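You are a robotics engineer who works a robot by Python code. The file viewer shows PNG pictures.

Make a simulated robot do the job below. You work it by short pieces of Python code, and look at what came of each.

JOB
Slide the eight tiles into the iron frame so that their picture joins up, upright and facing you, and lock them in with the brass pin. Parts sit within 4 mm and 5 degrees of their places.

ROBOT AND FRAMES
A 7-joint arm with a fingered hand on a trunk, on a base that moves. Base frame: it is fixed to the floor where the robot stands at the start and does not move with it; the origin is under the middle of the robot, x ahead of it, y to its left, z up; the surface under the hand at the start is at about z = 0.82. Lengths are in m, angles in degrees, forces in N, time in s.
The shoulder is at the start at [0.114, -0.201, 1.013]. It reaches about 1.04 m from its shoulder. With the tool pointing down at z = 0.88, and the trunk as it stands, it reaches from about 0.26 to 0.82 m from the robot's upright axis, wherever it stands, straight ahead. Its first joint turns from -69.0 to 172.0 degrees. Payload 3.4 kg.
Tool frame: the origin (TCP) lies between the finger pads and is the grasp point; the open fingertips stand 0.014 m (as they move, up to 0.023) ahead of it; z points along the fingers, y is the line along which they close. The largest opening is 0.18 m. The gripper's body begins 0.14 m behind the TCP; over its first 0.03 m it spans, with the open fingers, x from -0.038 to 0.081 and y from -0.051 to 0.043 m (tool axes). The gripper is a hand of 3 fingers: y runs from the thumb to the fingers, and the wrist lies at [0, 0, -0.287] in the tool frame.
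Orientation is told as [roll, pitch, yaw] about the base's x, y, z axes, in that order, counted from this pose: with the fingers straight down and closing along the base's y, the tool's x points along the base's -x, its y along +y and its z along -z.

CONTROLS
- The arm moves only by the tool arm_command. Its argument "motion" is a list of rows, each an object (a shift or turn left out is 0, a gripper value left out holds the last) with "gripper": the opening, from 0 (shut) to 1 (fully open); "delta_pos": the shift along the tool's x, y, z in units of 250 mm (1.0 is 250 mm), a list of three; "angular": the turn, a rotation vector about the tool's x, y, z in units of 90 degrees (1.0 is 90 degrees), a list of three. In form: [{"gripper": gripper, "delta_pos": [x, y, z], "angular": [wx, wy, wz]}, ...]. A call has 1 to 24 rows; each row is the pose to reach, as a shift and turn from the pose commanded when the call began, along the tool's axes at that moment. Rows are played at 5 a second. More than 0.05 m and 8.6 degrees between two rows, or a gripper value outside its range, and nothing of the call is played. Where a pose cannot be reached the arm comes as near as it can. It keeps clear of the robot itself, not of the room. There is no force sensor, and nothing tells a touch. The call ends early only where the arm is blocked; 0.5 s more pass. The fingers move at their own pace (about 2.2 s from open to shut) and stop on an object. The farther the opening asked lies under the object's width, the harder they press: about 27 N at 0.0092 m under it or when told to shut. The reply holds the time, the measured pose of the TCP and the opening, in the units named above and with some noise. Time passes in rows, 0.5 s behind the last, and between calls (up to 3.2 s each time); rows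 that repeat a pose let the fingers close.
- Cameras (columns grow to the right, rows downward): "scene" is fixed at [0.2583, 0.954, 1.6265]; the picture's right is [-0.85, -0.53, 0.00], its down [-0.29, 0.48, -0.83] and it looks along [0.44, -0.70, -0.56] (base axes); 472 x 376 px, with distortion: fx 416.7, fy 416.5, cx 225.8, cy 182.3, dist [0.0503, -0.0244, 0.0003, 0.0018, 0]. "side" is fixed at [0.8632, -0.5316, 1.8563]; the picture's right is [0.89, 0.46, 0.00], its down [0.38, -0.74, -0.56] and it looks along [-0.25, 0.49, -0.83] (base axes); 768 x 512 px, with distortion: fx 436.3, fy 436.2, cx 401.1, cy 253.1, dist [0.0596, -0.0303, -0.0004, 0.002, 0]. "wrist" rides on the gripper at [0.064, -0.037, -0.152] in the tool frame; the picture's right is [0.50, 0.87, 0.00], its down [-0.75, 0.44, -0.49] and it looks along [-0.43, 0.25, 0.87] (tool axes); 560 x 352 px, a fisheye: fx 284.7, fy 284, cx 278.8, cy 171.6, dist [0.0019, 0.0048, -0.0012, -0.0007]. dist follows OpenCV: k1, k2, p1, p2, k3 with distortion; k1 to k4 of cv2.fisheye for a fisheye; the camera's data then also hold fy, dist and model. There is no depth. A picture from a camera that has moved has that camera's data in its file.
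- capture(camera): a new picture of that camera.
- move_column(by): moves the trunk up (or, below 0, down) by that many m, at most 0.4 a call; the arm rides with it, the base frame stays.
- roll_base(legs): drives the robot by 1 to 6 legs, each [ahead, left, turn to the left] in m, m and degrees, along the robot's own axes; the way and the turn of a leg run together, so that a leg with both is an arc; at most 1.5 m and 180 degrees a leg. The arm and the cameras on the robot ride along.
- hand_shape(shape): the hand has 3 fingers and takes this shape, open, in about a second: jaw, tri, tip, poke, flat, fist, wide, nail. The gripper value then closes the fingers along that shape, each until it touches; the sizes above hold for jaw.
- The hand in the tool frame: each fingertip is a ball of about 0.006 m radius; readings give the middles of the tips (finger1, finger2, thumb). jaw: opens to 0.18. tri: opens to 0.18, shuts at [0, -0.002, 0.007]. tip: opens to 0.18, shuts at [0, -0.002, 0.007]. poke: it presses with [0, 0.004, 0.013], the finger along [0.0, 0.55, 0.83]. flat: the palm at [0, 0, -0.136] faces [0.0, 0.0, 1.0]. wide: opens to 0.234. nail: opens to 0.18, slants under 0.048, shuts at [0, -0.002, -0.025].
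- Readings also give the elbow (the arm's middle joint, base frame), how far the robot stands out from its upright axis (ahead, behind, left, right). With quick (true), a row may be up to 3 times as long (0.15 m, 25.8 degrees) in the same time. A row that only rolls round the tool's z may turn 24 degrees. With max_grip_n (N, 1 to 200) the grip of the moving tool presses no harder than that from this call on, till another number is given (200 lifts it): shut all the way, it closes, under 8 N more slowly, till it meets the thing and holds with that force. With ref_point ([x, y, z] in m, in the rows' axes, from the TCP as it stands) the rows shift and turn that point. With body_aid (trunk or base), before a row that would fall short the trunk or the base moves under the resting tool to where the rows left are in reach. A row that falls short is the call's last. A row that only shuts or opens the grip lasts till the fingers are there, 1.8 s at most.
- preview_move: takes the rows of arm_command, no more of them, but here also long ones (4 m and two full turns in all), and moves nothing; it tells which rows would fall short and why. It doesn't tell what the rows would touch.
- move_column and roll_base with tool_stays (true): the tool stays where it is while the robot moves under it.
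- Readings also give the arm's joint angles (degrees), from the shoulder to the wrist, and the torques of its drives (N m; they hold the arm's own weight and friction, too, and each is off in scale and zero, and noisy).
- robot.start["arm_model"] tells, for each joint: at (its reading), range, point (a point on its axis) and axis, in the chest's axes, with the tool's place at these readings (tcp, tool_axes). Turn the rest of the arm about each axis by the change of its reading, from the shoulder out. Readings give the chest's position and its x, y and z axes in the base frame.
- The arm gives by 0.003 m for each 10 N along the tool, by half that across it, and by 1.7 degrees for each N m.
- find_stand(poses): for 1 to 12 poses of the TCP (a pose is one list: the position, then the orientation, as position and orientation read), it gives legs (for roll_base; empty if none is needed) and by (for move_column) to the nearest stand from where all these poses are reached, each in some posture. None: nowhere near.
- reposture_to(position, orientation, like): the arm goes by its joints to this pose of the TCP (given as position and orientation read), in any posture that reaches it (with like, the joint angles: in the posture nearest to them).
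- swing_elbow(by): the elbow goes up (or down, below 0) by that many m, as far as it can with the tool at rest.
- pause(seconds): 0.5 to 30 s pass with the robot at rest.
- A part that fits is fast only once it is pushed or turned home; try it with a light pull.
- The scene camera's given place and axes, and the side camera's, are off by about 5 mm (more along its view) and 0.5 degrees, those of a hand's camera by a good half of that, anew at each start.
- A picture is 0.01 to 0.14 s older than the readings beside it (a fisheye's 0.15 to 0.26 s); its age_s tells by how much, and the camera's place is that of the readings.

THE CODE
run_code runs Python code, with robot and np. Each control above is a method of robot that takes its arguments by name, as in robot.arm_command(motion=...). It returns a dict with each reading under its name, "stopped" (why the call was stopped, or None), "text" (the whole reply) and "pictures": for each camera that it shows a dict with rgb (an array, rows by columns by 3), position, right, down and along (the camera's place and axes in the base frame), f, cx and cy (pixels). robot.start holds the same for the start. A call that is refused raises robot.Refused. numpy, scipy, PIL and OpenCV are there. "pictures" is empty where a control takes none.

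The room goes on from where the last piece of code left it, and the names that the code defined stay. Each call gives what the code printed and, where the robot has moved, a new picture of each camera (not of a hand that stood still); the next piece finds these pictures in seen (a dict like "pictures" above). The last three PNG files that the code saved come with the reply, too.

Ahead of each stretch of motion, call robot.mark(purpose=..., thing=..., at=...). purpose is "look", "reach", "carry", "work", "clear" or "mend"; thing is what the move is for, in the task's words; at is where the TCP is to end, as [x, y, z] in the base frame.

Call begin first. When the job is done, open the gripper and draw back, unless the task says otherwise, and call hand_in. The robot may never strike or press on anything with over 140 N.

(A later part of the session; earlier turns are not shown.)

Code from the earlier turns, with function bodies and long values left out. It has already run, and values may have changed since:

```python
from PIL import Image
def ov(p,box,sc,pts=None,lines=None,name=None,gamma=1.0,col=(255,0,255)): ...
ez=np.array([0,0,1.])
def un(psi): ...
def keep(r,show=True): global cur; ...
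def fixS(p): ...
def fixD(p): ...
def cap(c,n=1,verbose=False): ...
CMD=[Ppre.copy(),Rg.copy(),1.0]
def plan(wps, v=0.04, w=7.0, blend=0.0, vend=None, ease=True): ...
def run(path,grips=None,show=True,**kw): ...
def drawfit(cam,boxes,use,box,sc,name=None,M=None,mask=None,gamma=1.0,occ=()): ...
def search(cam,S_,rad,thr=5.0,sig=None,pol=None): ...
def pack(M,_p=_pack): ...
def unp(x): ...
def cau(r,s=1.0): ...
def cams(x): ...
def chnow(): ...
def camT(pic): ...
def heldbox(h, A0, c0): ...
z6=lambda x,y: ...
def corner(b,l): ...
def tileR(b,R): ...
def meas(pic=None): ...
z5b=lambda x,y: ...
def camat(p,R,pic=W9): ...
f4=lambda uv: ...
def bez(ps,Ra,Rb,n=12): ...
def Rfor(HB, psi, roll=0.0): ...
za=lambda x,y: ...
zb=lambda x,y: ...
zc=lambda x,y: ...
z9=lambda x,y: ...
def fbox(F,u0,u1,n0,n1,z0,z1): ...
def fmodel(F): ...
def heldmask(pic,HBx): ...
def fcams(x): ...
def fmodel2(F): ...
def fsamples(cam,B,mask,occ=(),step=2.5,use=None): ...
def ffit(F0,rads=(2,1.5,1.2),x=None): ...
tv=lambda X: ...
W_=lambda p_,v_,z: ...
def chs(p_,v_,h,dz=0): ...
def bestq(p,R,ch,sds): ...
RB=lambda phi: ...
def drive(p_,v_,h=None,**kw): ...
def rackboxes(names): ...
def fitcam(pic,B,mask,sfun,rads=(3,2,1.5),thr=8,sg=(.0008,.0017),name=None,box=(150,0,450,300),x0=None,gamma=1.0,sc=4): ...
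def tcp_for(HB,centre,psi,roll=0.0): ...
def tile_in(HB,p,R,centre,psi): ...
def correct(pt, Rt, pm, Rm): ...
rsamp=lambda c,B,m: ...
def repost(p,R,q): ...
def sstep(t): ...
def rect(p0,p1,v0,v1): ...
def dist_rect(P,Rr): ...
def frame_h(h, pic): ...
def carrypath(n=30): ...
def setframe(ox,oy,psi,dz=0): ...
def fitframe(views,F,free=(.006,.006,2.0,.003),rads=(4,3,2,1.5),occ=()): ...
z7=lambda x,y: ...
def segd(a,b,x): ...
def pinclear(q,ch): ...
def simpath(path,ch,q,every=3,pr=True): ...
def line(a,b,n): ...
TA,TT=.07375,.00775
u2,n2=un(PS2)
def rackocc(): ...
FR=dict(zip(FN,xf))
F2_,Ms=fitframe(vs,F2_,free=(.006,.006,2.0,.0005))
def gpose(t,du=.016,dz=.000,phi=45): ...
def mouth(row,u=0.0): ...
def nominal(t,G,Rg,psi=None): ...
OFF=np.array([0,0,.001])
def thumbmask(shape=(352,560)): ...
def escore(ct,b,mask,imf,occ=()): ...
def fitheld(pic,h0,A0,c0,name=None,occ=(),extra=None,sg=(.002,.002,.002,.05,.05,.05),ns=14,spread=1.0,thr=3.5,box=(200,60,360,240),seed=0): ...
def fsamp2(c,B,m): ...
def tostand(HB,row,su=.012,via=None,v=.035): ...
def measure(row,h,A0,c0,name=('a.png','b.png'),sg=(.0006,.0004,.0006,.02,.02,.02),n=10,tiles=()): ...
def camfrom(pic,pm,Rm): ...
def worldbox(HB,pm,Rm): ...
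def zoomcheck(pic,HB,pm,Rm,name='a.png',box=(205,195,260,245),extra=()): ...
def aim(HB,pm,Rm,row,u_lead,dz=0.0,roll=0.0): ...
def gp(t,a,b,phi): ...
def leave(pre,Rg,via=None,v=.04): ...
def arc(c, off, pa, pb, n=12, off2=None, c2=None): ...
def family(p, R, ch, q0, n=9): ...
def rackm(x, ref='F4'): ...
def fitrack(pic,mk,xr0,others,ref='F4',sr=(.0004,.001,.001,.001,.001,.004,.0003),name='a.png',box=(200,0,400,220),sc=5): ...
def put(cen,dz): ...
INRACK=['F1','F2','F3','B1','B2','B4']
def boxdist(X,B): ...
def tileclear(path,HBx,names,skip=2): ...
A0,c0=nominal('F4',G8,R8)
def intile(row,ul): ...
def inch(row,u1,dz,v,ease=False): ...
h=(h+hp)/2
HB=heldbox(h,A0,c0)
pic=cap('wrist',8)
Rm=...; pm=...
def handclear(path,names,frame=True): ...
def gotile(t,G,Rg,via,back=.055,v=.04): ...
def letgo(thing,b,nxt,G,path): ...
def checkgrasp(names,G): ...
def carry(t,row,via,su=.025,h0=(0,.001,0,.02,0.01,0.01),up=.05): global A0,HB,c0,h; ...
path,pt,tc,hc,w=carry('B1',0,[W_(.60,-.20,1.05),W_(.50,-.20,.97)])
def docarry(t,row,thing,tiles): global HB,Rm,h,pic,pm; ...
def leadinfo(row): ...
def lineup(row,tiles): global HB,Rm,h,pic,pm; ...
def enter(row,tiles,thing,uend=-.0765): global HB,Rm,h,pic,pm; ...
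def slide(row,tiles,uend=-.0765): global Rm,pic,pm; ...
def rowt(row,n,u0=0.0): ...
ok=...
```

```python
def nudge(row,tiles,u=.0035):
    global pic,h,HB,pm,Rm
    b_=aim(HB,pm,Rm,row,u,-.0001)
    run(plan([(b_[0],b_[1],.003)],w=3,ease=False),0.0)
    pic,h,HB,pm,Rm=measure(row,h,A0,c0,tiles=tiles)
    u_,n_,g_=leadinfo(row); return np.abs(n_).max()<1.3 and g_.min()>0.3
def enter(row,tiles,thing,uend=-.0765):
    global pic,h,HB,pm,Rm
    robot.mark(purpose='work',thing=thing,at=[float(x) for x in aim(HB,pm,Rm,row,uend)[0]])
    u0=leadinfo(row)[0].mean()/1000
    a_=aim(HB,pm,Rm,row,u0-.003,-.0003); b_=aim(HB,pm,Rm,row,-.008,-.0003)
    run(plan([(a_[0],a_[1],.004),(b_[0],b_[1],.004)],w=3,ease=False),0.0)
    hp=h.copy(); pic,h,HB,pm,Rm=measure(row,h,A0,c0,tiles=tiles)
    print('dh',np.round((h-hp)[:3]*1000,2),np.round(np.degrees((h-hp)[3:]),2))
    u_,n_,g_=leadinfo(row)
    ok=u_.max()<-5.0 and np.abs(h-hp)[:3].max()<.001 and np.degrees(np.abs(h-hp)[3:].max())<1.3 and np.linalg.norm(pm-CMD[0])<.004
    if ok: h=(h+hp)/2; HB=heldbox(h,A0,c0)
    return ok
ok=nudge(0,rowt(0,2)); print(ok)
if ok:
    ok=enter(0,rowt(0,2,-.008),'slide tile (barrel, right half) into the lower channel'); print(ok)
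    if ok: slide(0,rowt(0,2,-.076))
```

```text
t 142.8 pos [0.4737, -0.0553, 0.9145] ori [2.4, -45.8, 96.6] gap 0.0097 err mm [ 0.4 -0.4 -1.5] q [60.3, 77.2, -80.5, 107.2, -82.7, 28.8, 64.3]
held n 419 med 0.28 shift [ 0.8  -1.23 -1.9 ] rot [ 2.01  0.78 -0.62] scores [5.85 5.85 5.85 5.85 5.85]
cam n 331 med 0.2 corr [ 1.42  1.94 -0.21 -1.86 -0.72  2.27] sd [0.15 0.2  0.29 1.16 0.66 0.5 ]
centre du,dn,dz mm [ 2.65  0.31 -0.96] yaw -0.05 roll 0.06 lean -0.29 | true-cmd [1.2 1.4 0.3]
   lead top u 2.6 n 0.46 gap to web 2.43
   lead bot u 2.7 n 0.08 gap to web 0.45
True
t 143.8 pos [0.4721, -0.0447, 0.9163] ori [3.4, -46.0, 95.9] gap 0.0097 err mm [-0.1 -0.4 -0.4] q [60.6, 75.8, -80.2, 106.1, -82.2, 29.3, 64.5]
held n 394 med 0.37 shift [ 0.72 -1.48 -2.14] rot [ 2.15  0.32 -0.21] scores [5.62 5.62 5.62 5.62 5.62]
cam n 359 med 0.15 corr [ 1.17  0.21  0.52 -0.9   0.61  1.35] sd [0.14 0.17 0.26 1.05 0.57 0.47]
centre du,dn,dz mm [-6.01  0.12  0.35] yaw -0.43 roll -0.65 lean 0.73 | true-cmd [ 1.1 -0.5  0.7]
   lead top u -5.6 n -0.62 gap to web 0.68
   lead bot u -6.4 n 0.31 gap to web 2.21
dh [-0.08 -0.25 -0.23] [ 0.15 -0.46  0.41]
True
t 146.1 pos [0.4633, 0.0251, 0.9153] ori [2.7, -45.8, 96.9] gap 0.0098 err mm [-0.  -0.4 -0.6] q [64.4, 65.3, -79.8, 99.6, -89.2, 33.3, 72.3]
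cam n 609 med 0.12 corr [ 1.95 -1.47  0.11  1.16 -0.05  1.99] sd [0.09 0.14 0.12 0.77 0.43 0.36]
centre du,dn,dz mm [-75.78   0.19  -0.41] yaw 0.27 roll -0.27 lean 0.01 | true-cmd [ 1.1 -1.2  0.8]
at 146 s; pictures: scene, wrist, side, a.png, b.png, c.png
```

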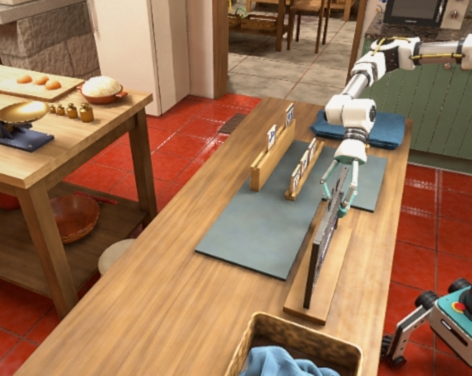

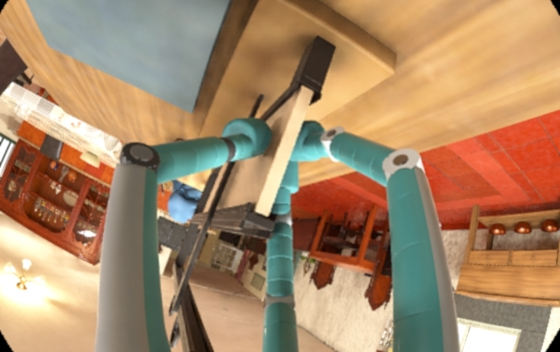

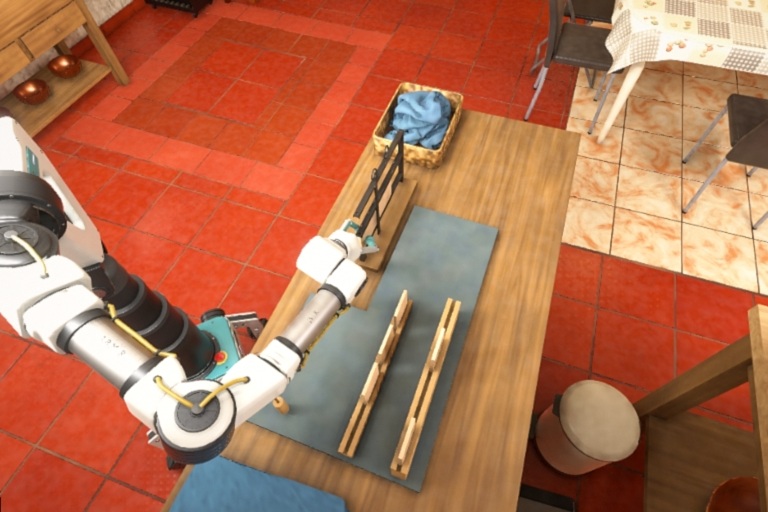

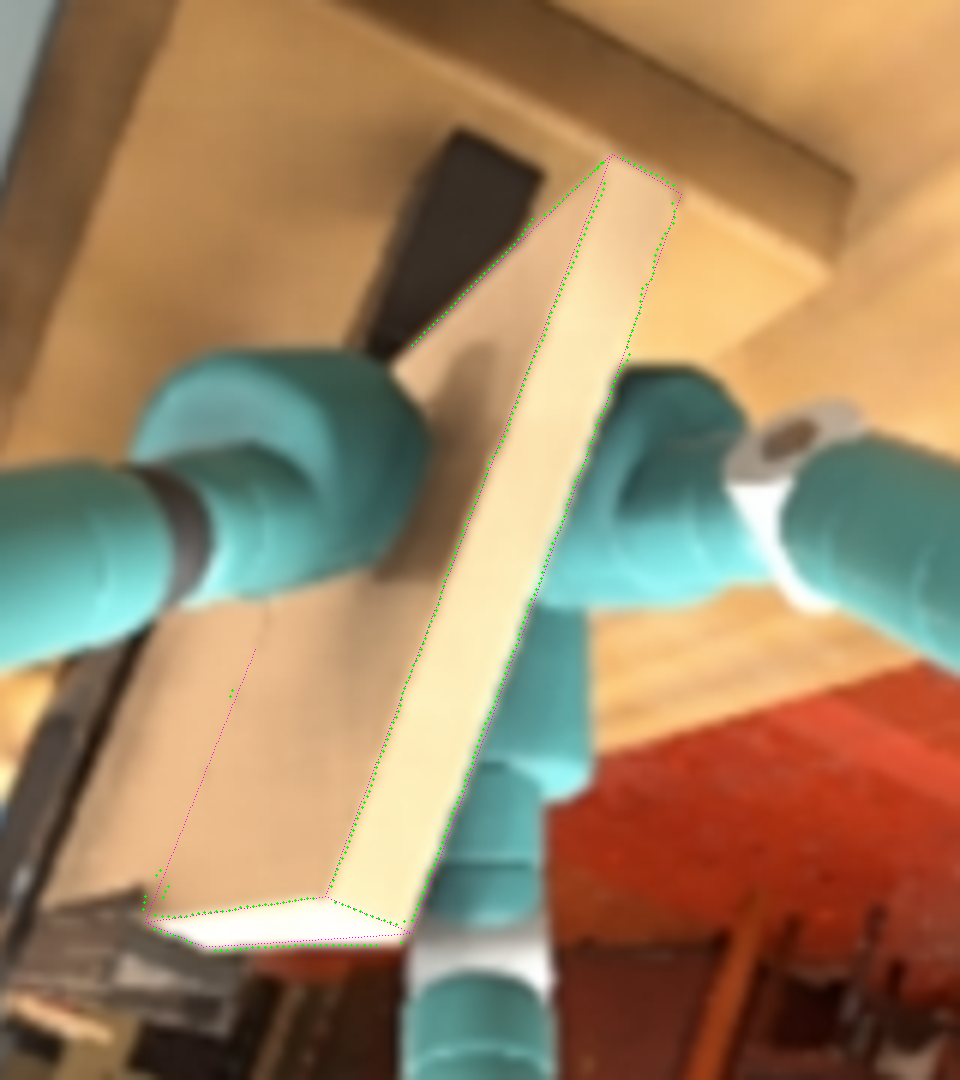

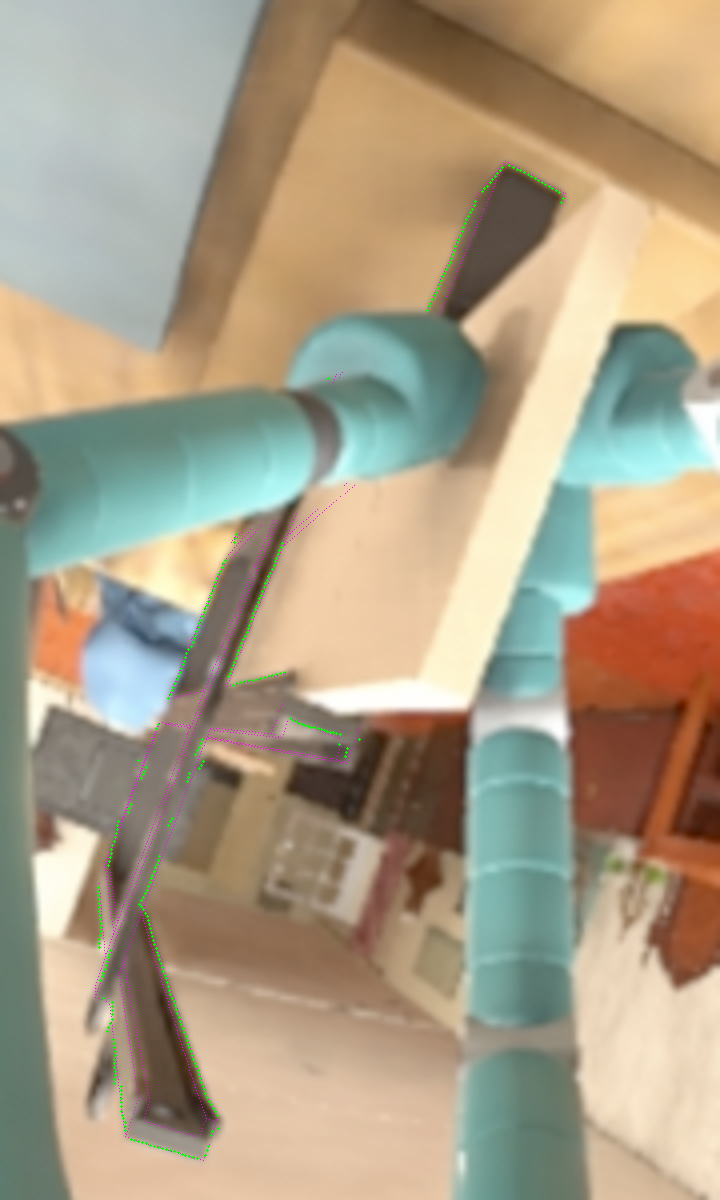

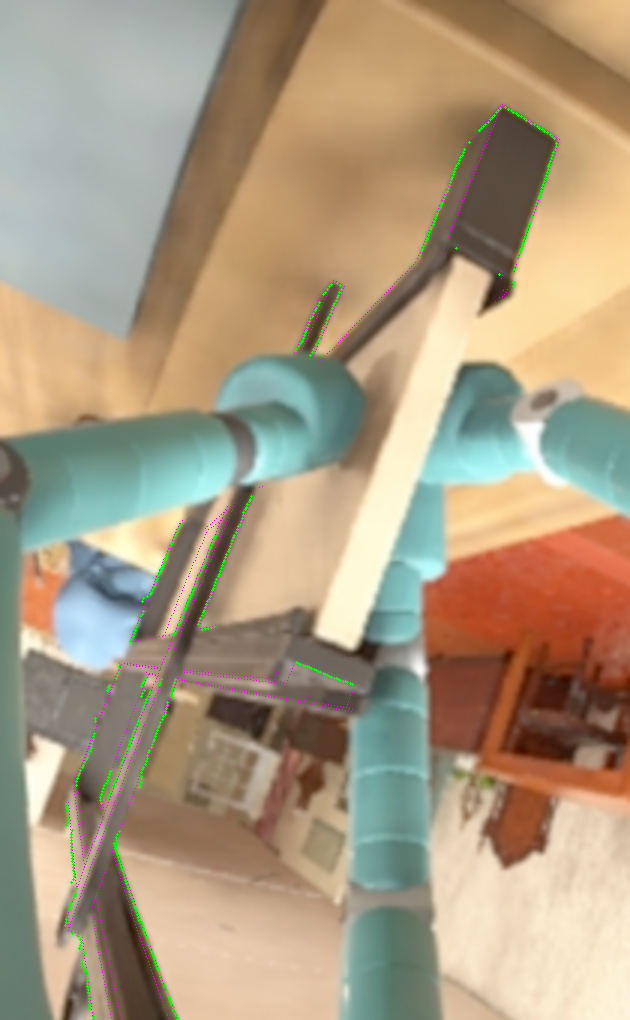

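```python
G,Rg=gpose('F2'); G=G-n2*.0003
path,b=gotile('F2',G,Rg,[W_(.66,-.25,1.02)])
print(np.round([np.r_[tv(p),p[2]] for p,R in path],3))
assert handclear(path,INRACK)[2:-1].min()>=7
r=letgo('tile (barrel, right half) in the frame',b,'tile (right grapes)',G,path)
pF2=checkgrasp(['F2','F1','F3'],gpose('F2')[0])
path,pt,tc,hc,w=carry('F2',0,[W_(.53,-.27,.98),W_(.48,-.22,.94)],su=.02,h0=(0.0005,.0005,-.0008,.025,0.01,0.0),up=.04)
```

```text
14 hand [17 23 23 39 68 60 46 37 31 18 11 11  9  6] (array([ 50.9387,  89.2794, -85.3517,  87.6717, -28.3289,  34.5339,  -0.2873]), (39, np.float64(0.058), 31))
[[ 0.463 -0.041  0.916]
 [ 0.463 -0.066  0.916]
 [ 0.466 -0.092  0.921]
 [ 0.487 -0.121  0.938]
 [ 0.512 -0.15   0.951]
 [ 0.538 -0.179  0.96 ]
 [ 0.563 -0.209  0.966]
 [ 0.586 -0.242  0.967]
 [ 0.606 -0.275  0.963]
 [ 0.621 -0.307  0.945]
 [ 0.624 -0.313  0.913]
 [ 0.623 -0.303  0.896]
 [ 0.623 -0.293  0.885]
 [ 0.623 -0.289  0.88 ]]
t 150.7 pos [0.6555, -0.2141, 0.8805] ori [0.2, -44.8, 96.7] gap 0.0342 err mm [ 2.3 -1.2  0.1] q [46.7, 89.8, -80.6, 88.5, -29.8, 34.4, 1.2]
cam n 343 med 0.31 corr [ 0.52 -0.81  1.4   1.66  0.65  2.58] sd [0.17 0.08 0.11 0.81 1.3  0.72]
true-G (u,n,z) [ 1.7 -1.7  1. ] [-0.29  0.21  0.05]
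12 tile [ -5   1  18  25  51  81 108  95  64  38  24  19] hand [ 8 13 31 39 53 64 80 93 93 70 58 53] [ 50.  79. -70. 107. -81.  30.  61.] (33, np.float64(0.042), 26)
at 151 s; pictures: scene, wrist, side, a.png
```

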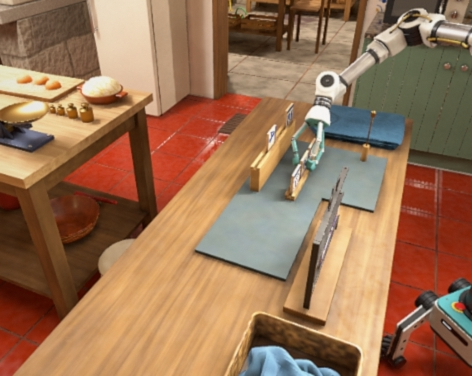

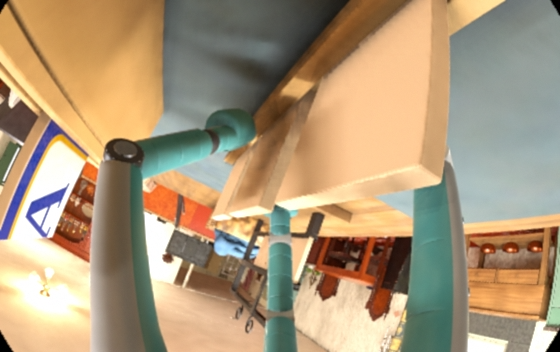

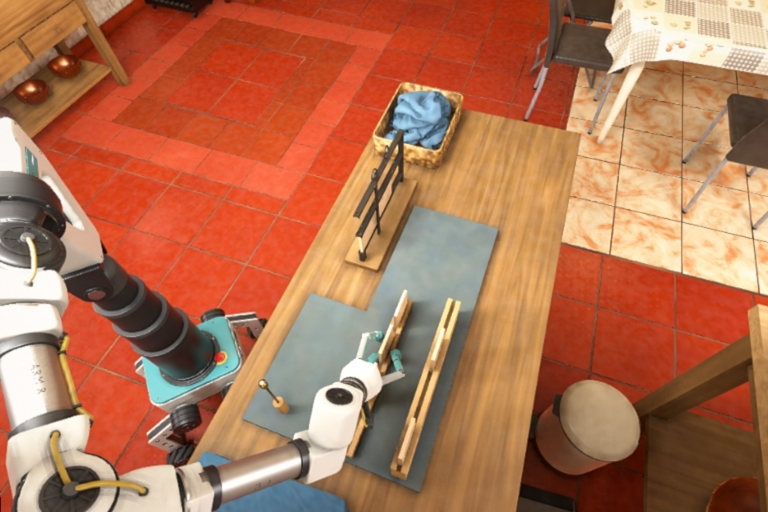

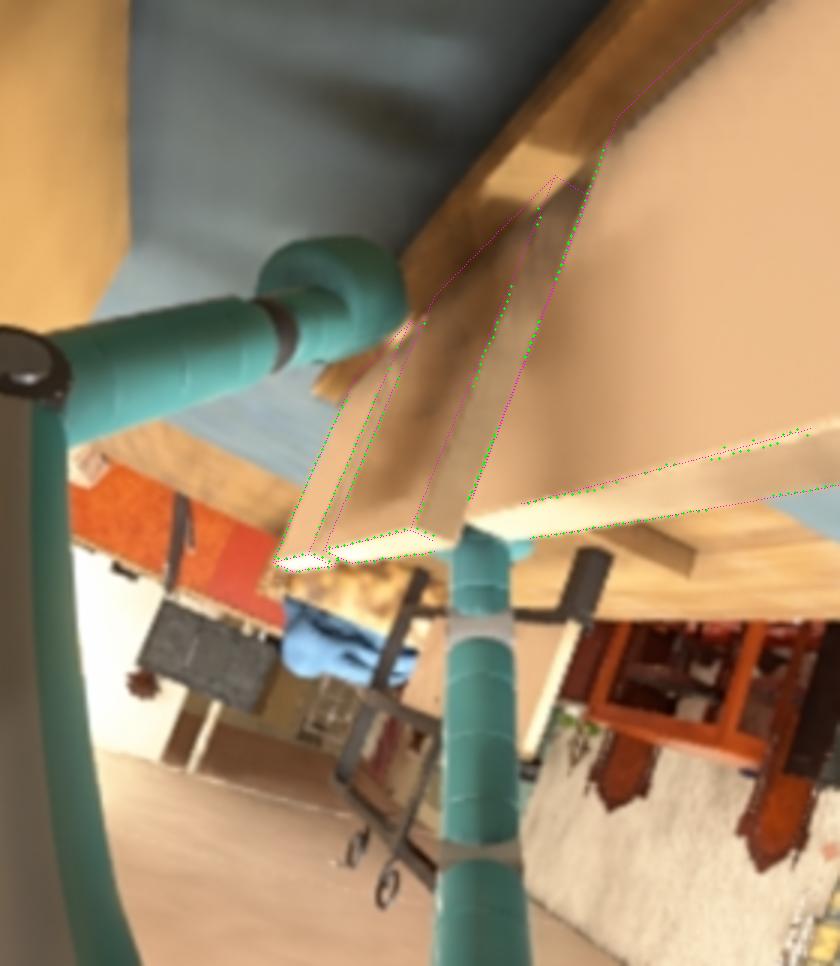

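```python
docarry('F2',0,'tile (right grapes) to the lower channel',rowt(0,3,-.002))
```

```text
t 155.3 pos [0.4776, -0.0721, 0.9159] ori [1.5, -45.4, 97.7] gap 0.0095 err mm [-1.3 -0.7 -0.8] q [56.5, 79.7, -77.0, 108.4, -81.3, 29.2, 61.4]
held n 415 med 0.26 shift [-0.03 -0.05 -1.29] rot [2.39 1.08 5.71] scores [5.52 5.51 5.51 5.51 5.49]
held n 416 med 0.3 shift [-0.09 -0.38 -1.39] rot [2.71 1.   6.14] scores [5.6  5.6  5.6  5.6  5.59]
cam n 313 med 0.19 corr [ 1.04  0.03  1.04 -0.58 -0.74  1.09] sd [0.18 0.22 0.32 1.18 0.72 0.53]
centre du,dn,dz mm [21.04 -0.57  0.98] yaw -4.83 roll 0.89 lean 3.33 | true-cmd [-0.1 -1.1  1.2]
   lead top u 20.8 n -5.86 gap to web 1.10
   lead bot u 21.6 n -1.49 gap to web 1.91
at 155 s; pictures: scene, wrist, side, a.png, b.png
```

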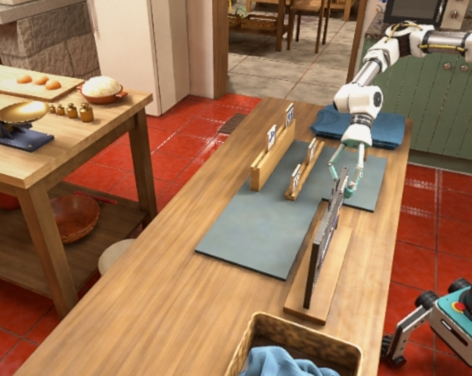

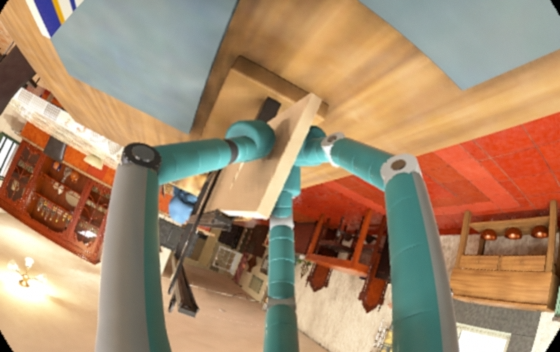

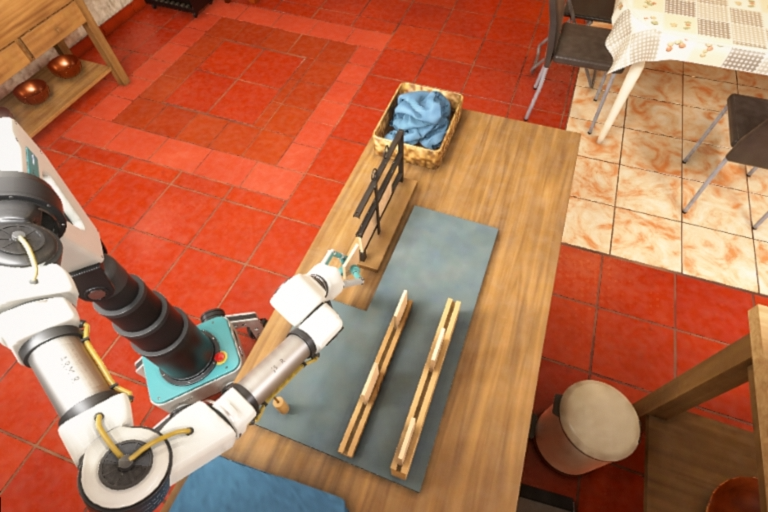

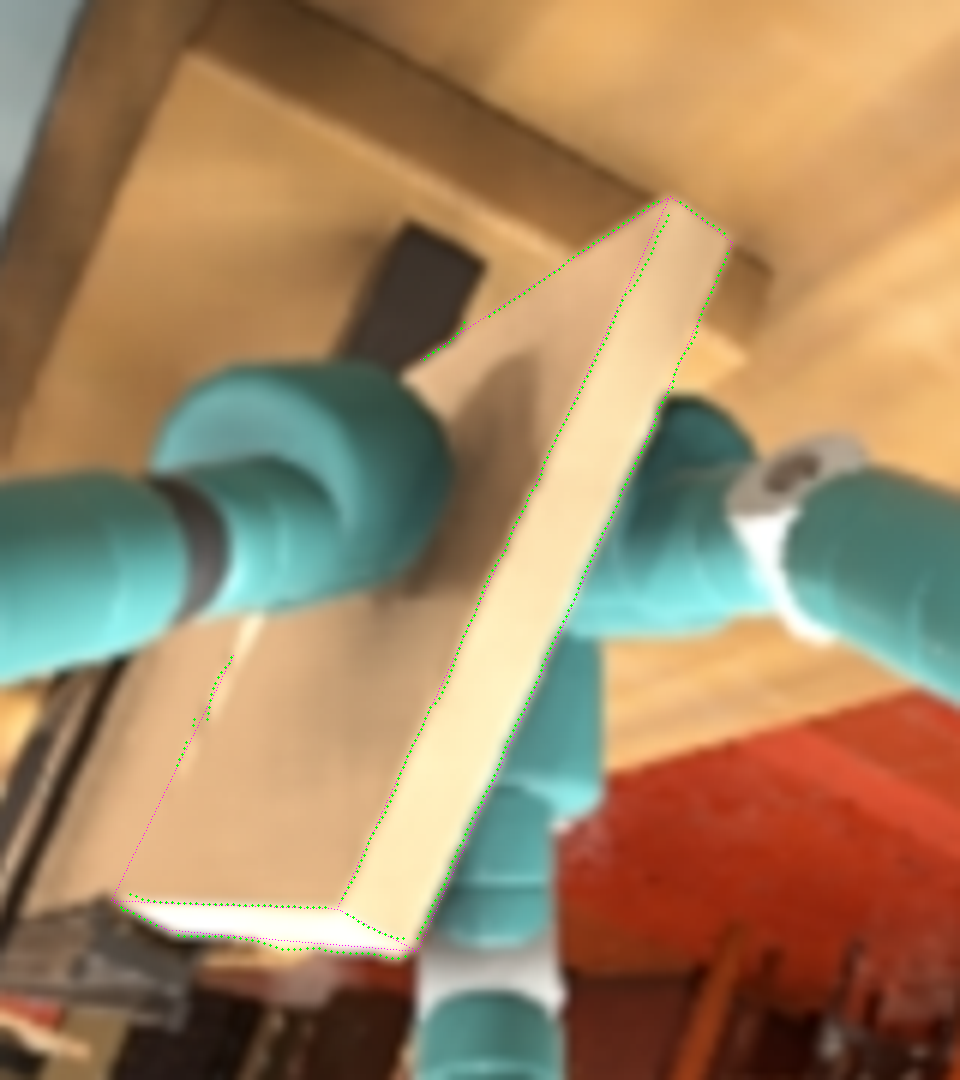

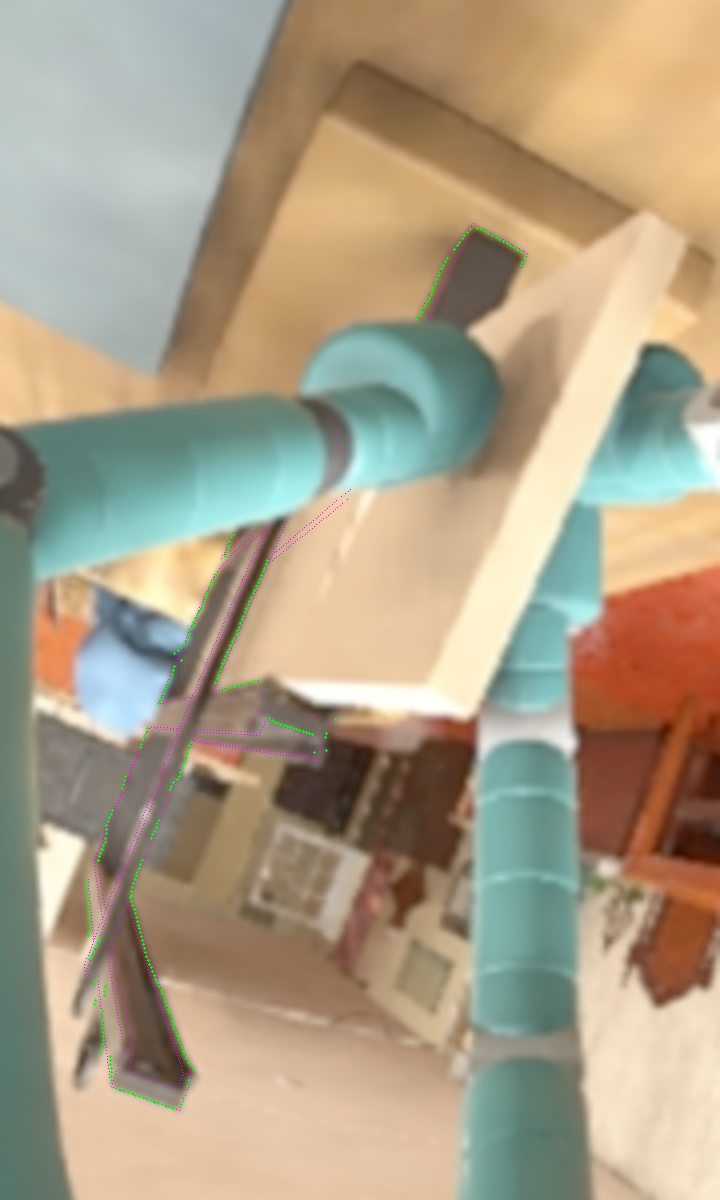

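```python
ok=lineup(0,rowt(0,3,-.002)); print(ok)
if ok:
    ok=enter(0,rowt(0,3,-.008),'slide tile (right grapes) into the lower channel',-.091); print(ok)
```

```text
t 156.6 pos [0.4779, -0.0576, 0.9143] ori [-3.4, -46.2, 105.8] gap 0.0095 err mm [ 0.  -1.  -0.9] q [56.0, 77.5, -76.3, 106.2, -79.2, 29.4, 53.5]
held n 440 med 0.29 shift [-0.23 -0.57 -1.54] rot [2.49 0.92 6.59] scores [5.67 5.67 5.67 5.67 5.67]
cam n 376 med 0.18 corr [ 1.19  0.32  0.25 -0.13  1.29  1.8 ] sd [0.18 0.21 0.28 1.09 0.74 0.58]
centre du,dn,dz mm [ 5.37 -0.97 -0.29] yaw -0.47 roll -0.37 lean 0.65 | true-cmd [ 0.4 -0.4  0.8]
   lead top u 5.6 n -1.70 gap to web 1.49
   lead bot u 5.1 n -0.86 gap to web 1.39
False
at 157 s; pictures: scene, wrist, side, a.png, b.png
```

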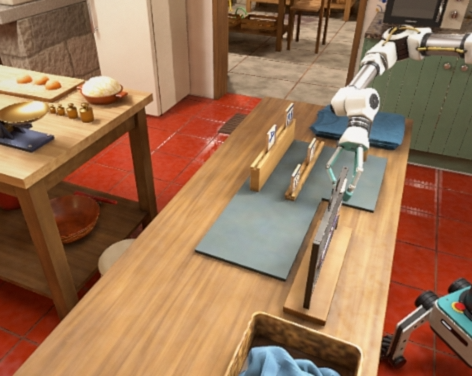

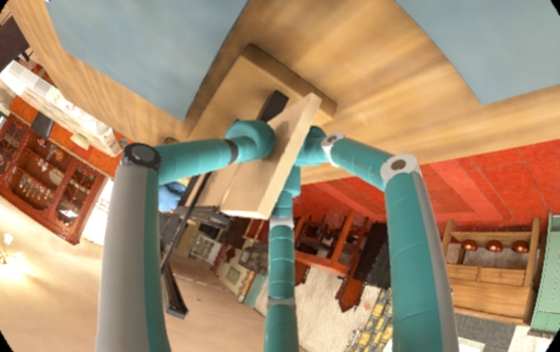

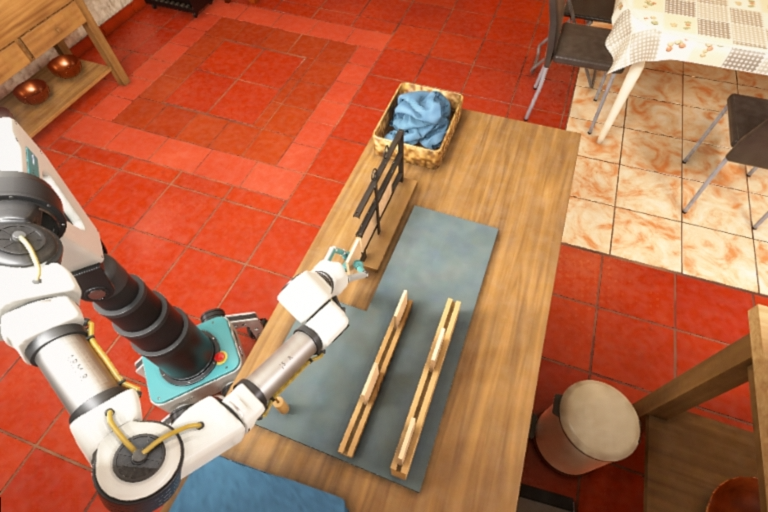

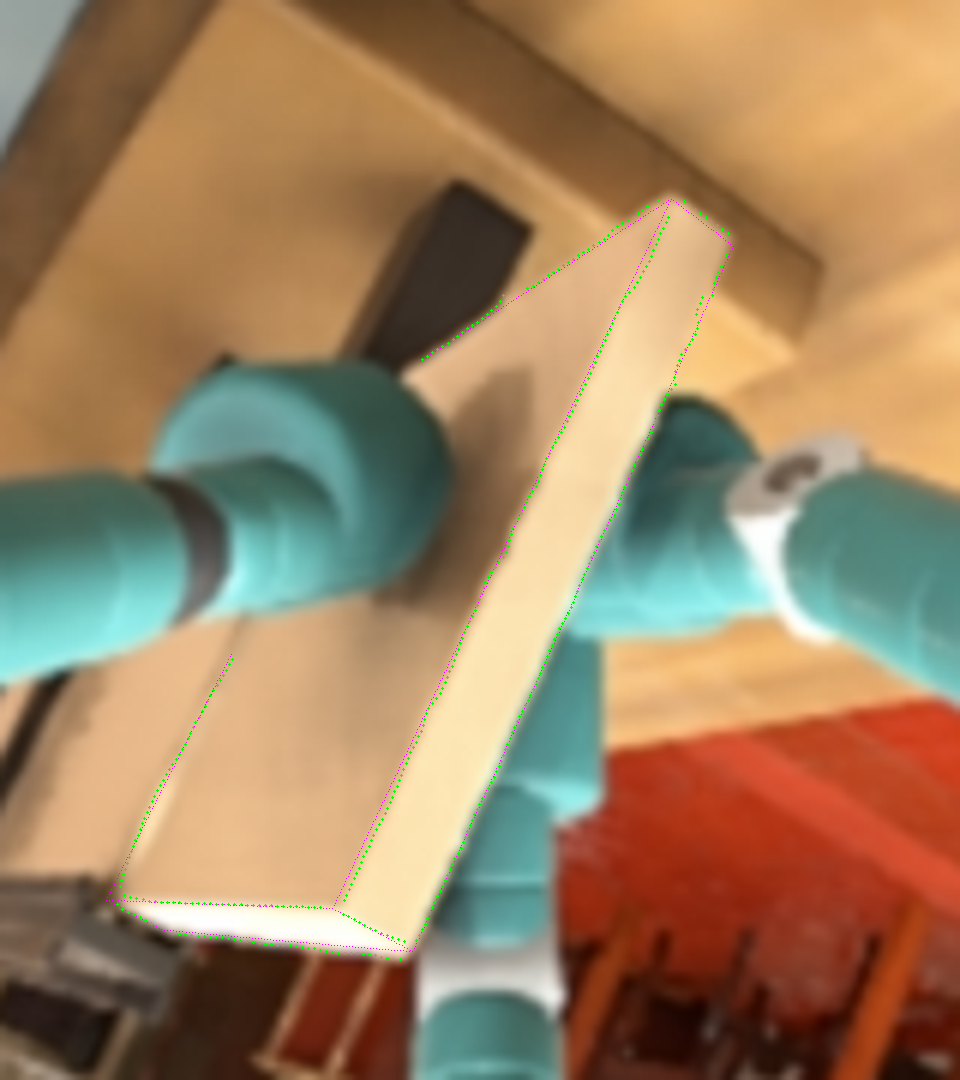

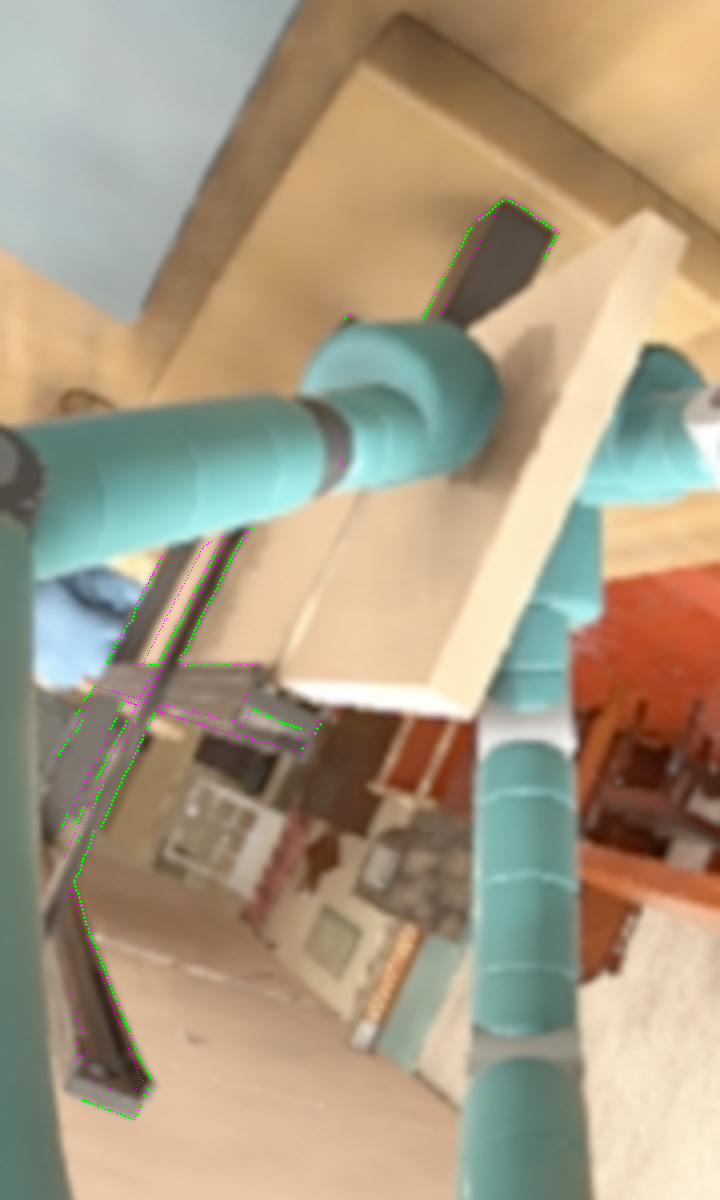

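```python
h=np.r_[np.array([-.09,-.38,-1.39])/1000,np.radians([2.6,1.0,6.2])]; HB=heldbox(h,A0,c0); print(leadinfo(0))
ok=enter(0,rowt(0,3,-.008),'slide tile (right grapes) into the lower channel',-.091); print(ok)
if ok: slide(0,rowt(0,3,-.086),uend=-.086)
```

```text
(array([5.5732, 5.1723]), array([-1.1601, -0.7885]), array([1.7449, 1.1369]))
t 158.1 pos [0.4747, -0.0431, 0.9158] ori [-3.6, -45.8, 106.3] gap 0.0096 err mm [-0.8  0.4  0.3] q [57.4, 75.0, -76.3, 105.0, -81.6, 31.1, 56.1]
held n 437 med 0.24 shift [ 0.03  0.37 -1.41] rot [2.85 0.12 5.59] scores [5.83 5.82 5.82 5.82 5.82]
cam n 414 med 0.18 corr [ 2.07  0.08  1.03  0.1  -0.88  1.21] sd [0.16 0.2  0.24 1.02 0.67 0.54]
centre du,dn,dz mm [-9.61  0.96 -0.8 ] yaw 0.45 roll -0.69 lean -0.49 | true-cmd [0.  1.4 0.5]
   lead top u -9.2 n 1.56 gap to web 1.80
   lead bot u -10.1 n 0.93 gap to web 1.09
dh [ 0.12  0.75 -0.02] [ 0.25 -0.88 -0.61]
True
t 160.4 pos [0.4659, 0.0326, 0.9152] ori [-3.3, -45.8, 105.7] gap 0.0096 err mm [-0.5  0.3 -0.6] q [61.9, 63.9, -76.1, 98.0, -89.1, 35.1, 65.0]
cam n 598 med 0.14 corr [ 1.26 -0.32 -0.95  1.33 -0.25  0.79] sd [0.09 0.11 0.14 0.65 0.5  0.37]
centre du,dn,dz mm [-83.6   -0.3    0.09] yaw -0.11 roll -0.26 lean -0.02 | true-cmd [ 0.3 -1.   1. ]
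at 160 s; pictures: scene, wrist, side, a.png, b.png, c.png
```

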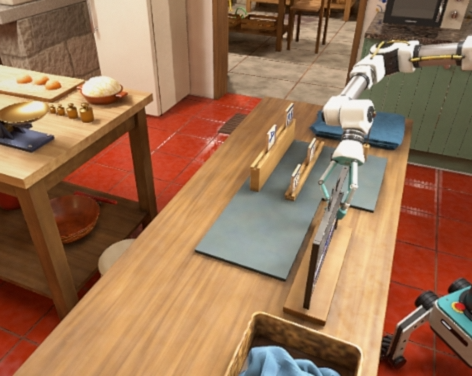

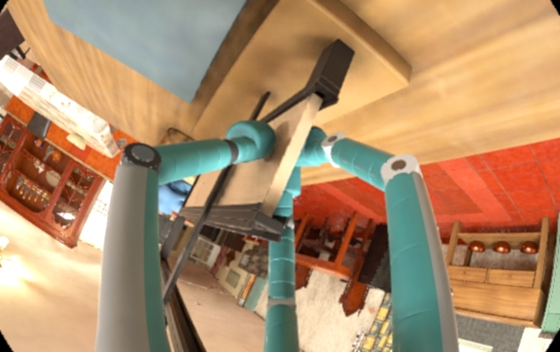

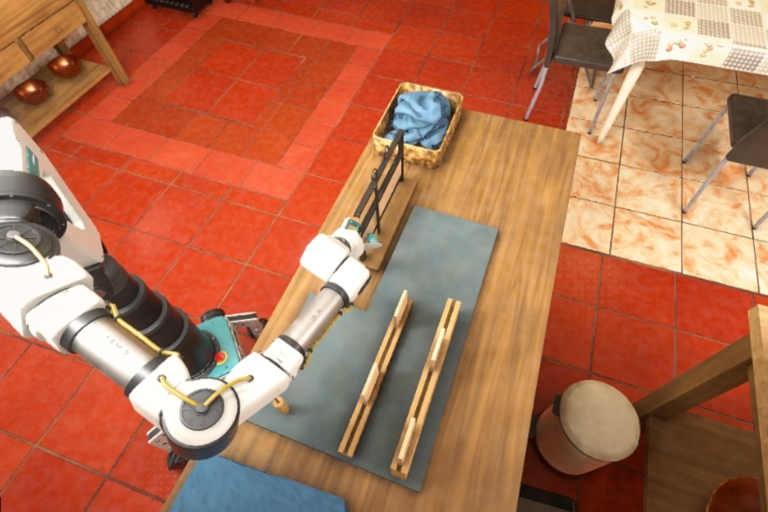

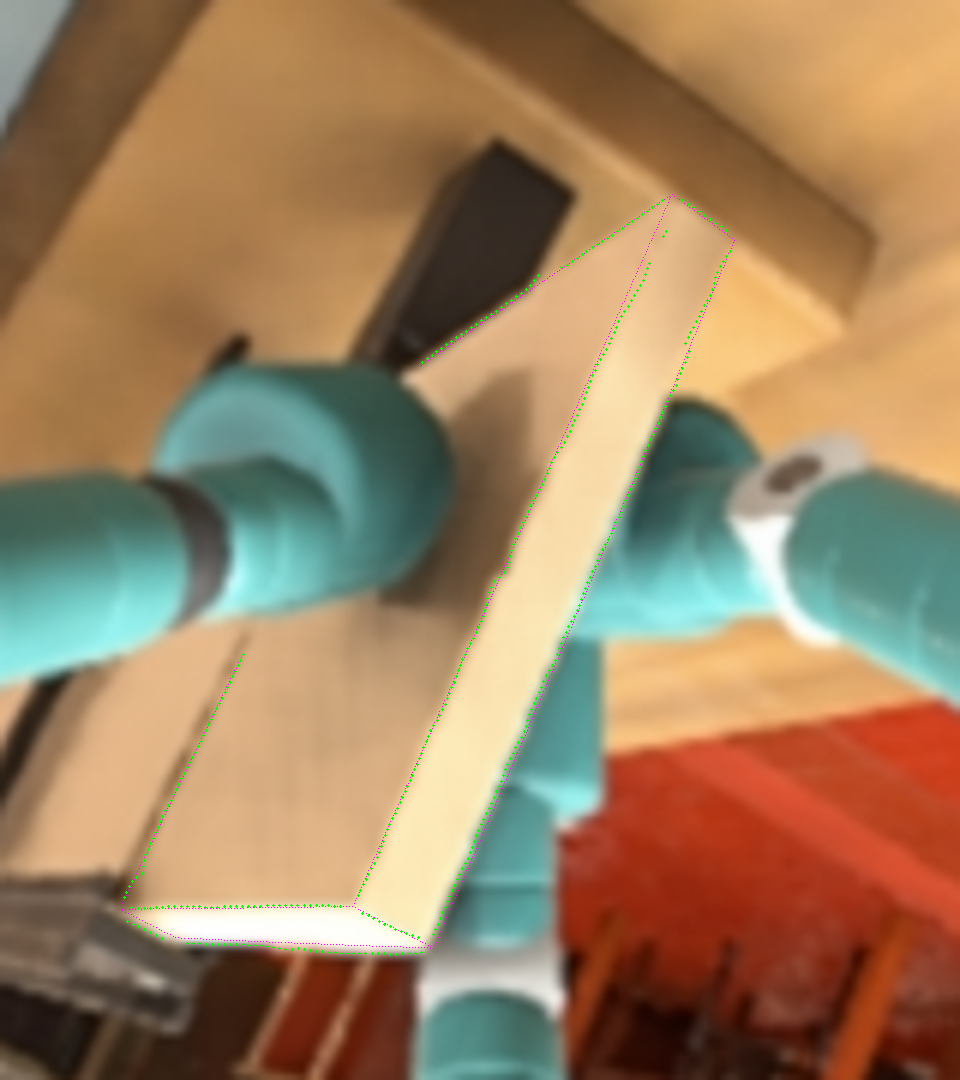

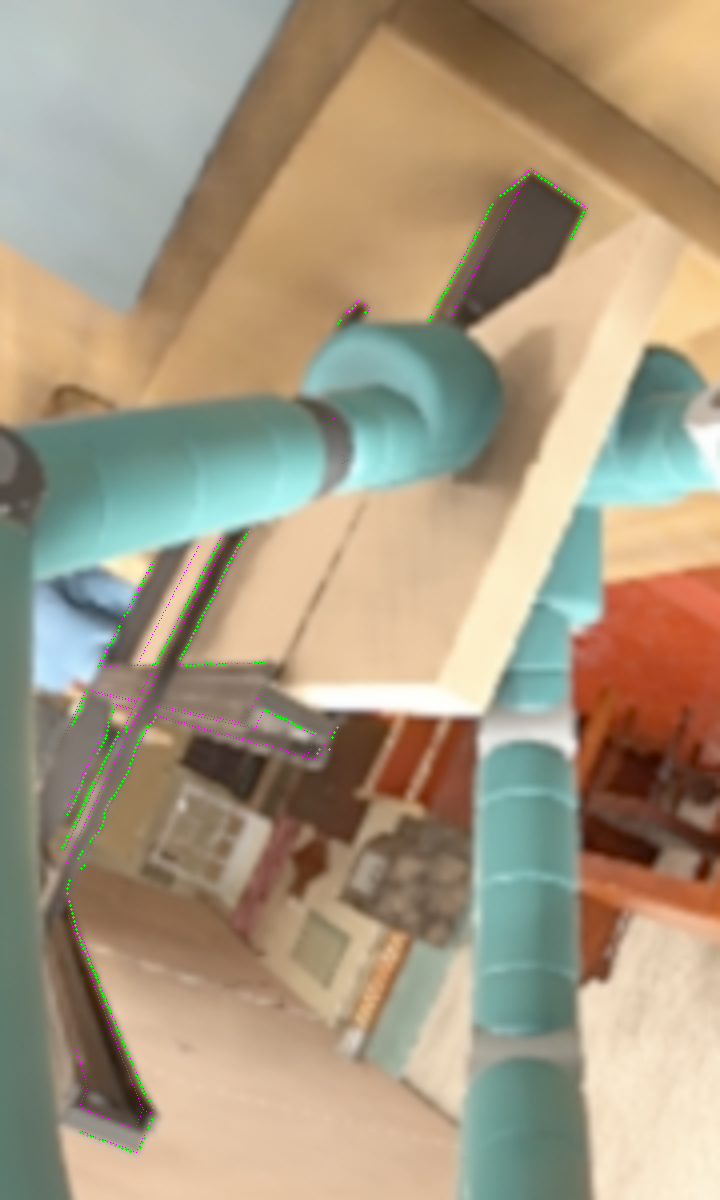

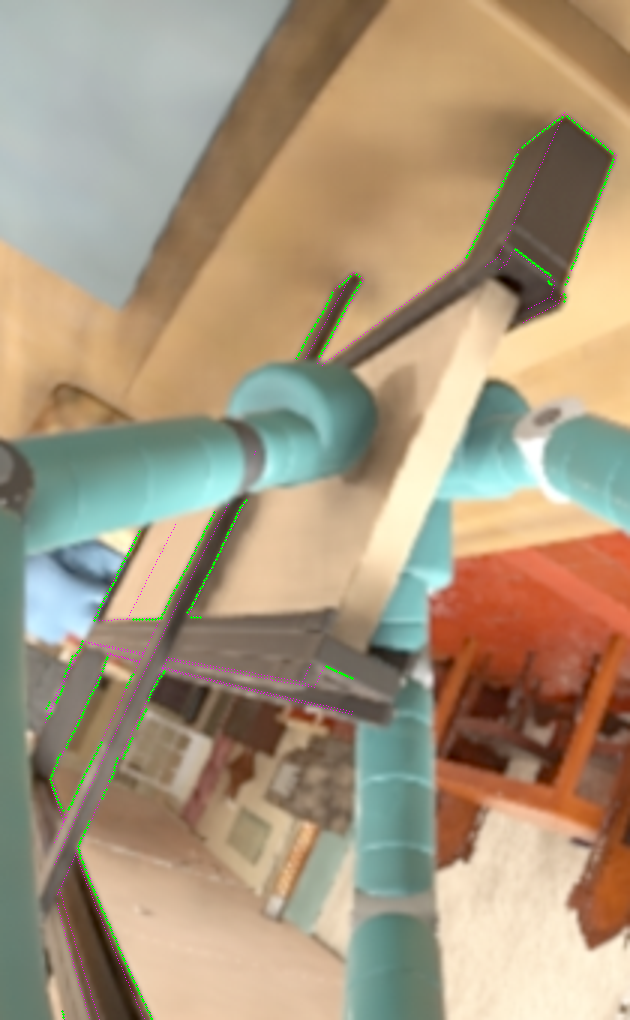

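```python
pD=cap('side',12); pS=cap('scene',12)
c=camfrom(pic,pm,Rm); B=fmodel2(F2_); T_=rowt(0,4,-.00985)
a=drawfit(c,B+T_,range(len(B)+4),(170,155,230,225),12,gamma=.7); b_=ov(c,(170,155,230,225),12,gamma=.7); Image.fromarray(np.hstack([a,b_])).save('a.png')
c=fixD(pD); a=drawfit(c,B+T_,range(len(B)+4),(370,125,420,205),12,gamma=.7); b_=ov(c,(370,125,420,205),12,gamma=.7); Image.fromarray(np.hstack([a,b_])).save('b.png')
c=fixS(pS); a=drawfit(c,B+T_,range(len(B)+4),(295,200,345,315),9,gamma=.7); b_=ov(c,(295,200,345,315),9,gamma=.7); Image.fromarray(np.hstack([a,b_])).save('c.png')
```

```text
at 160 s; pictures: a.png, b.png, c.png
```

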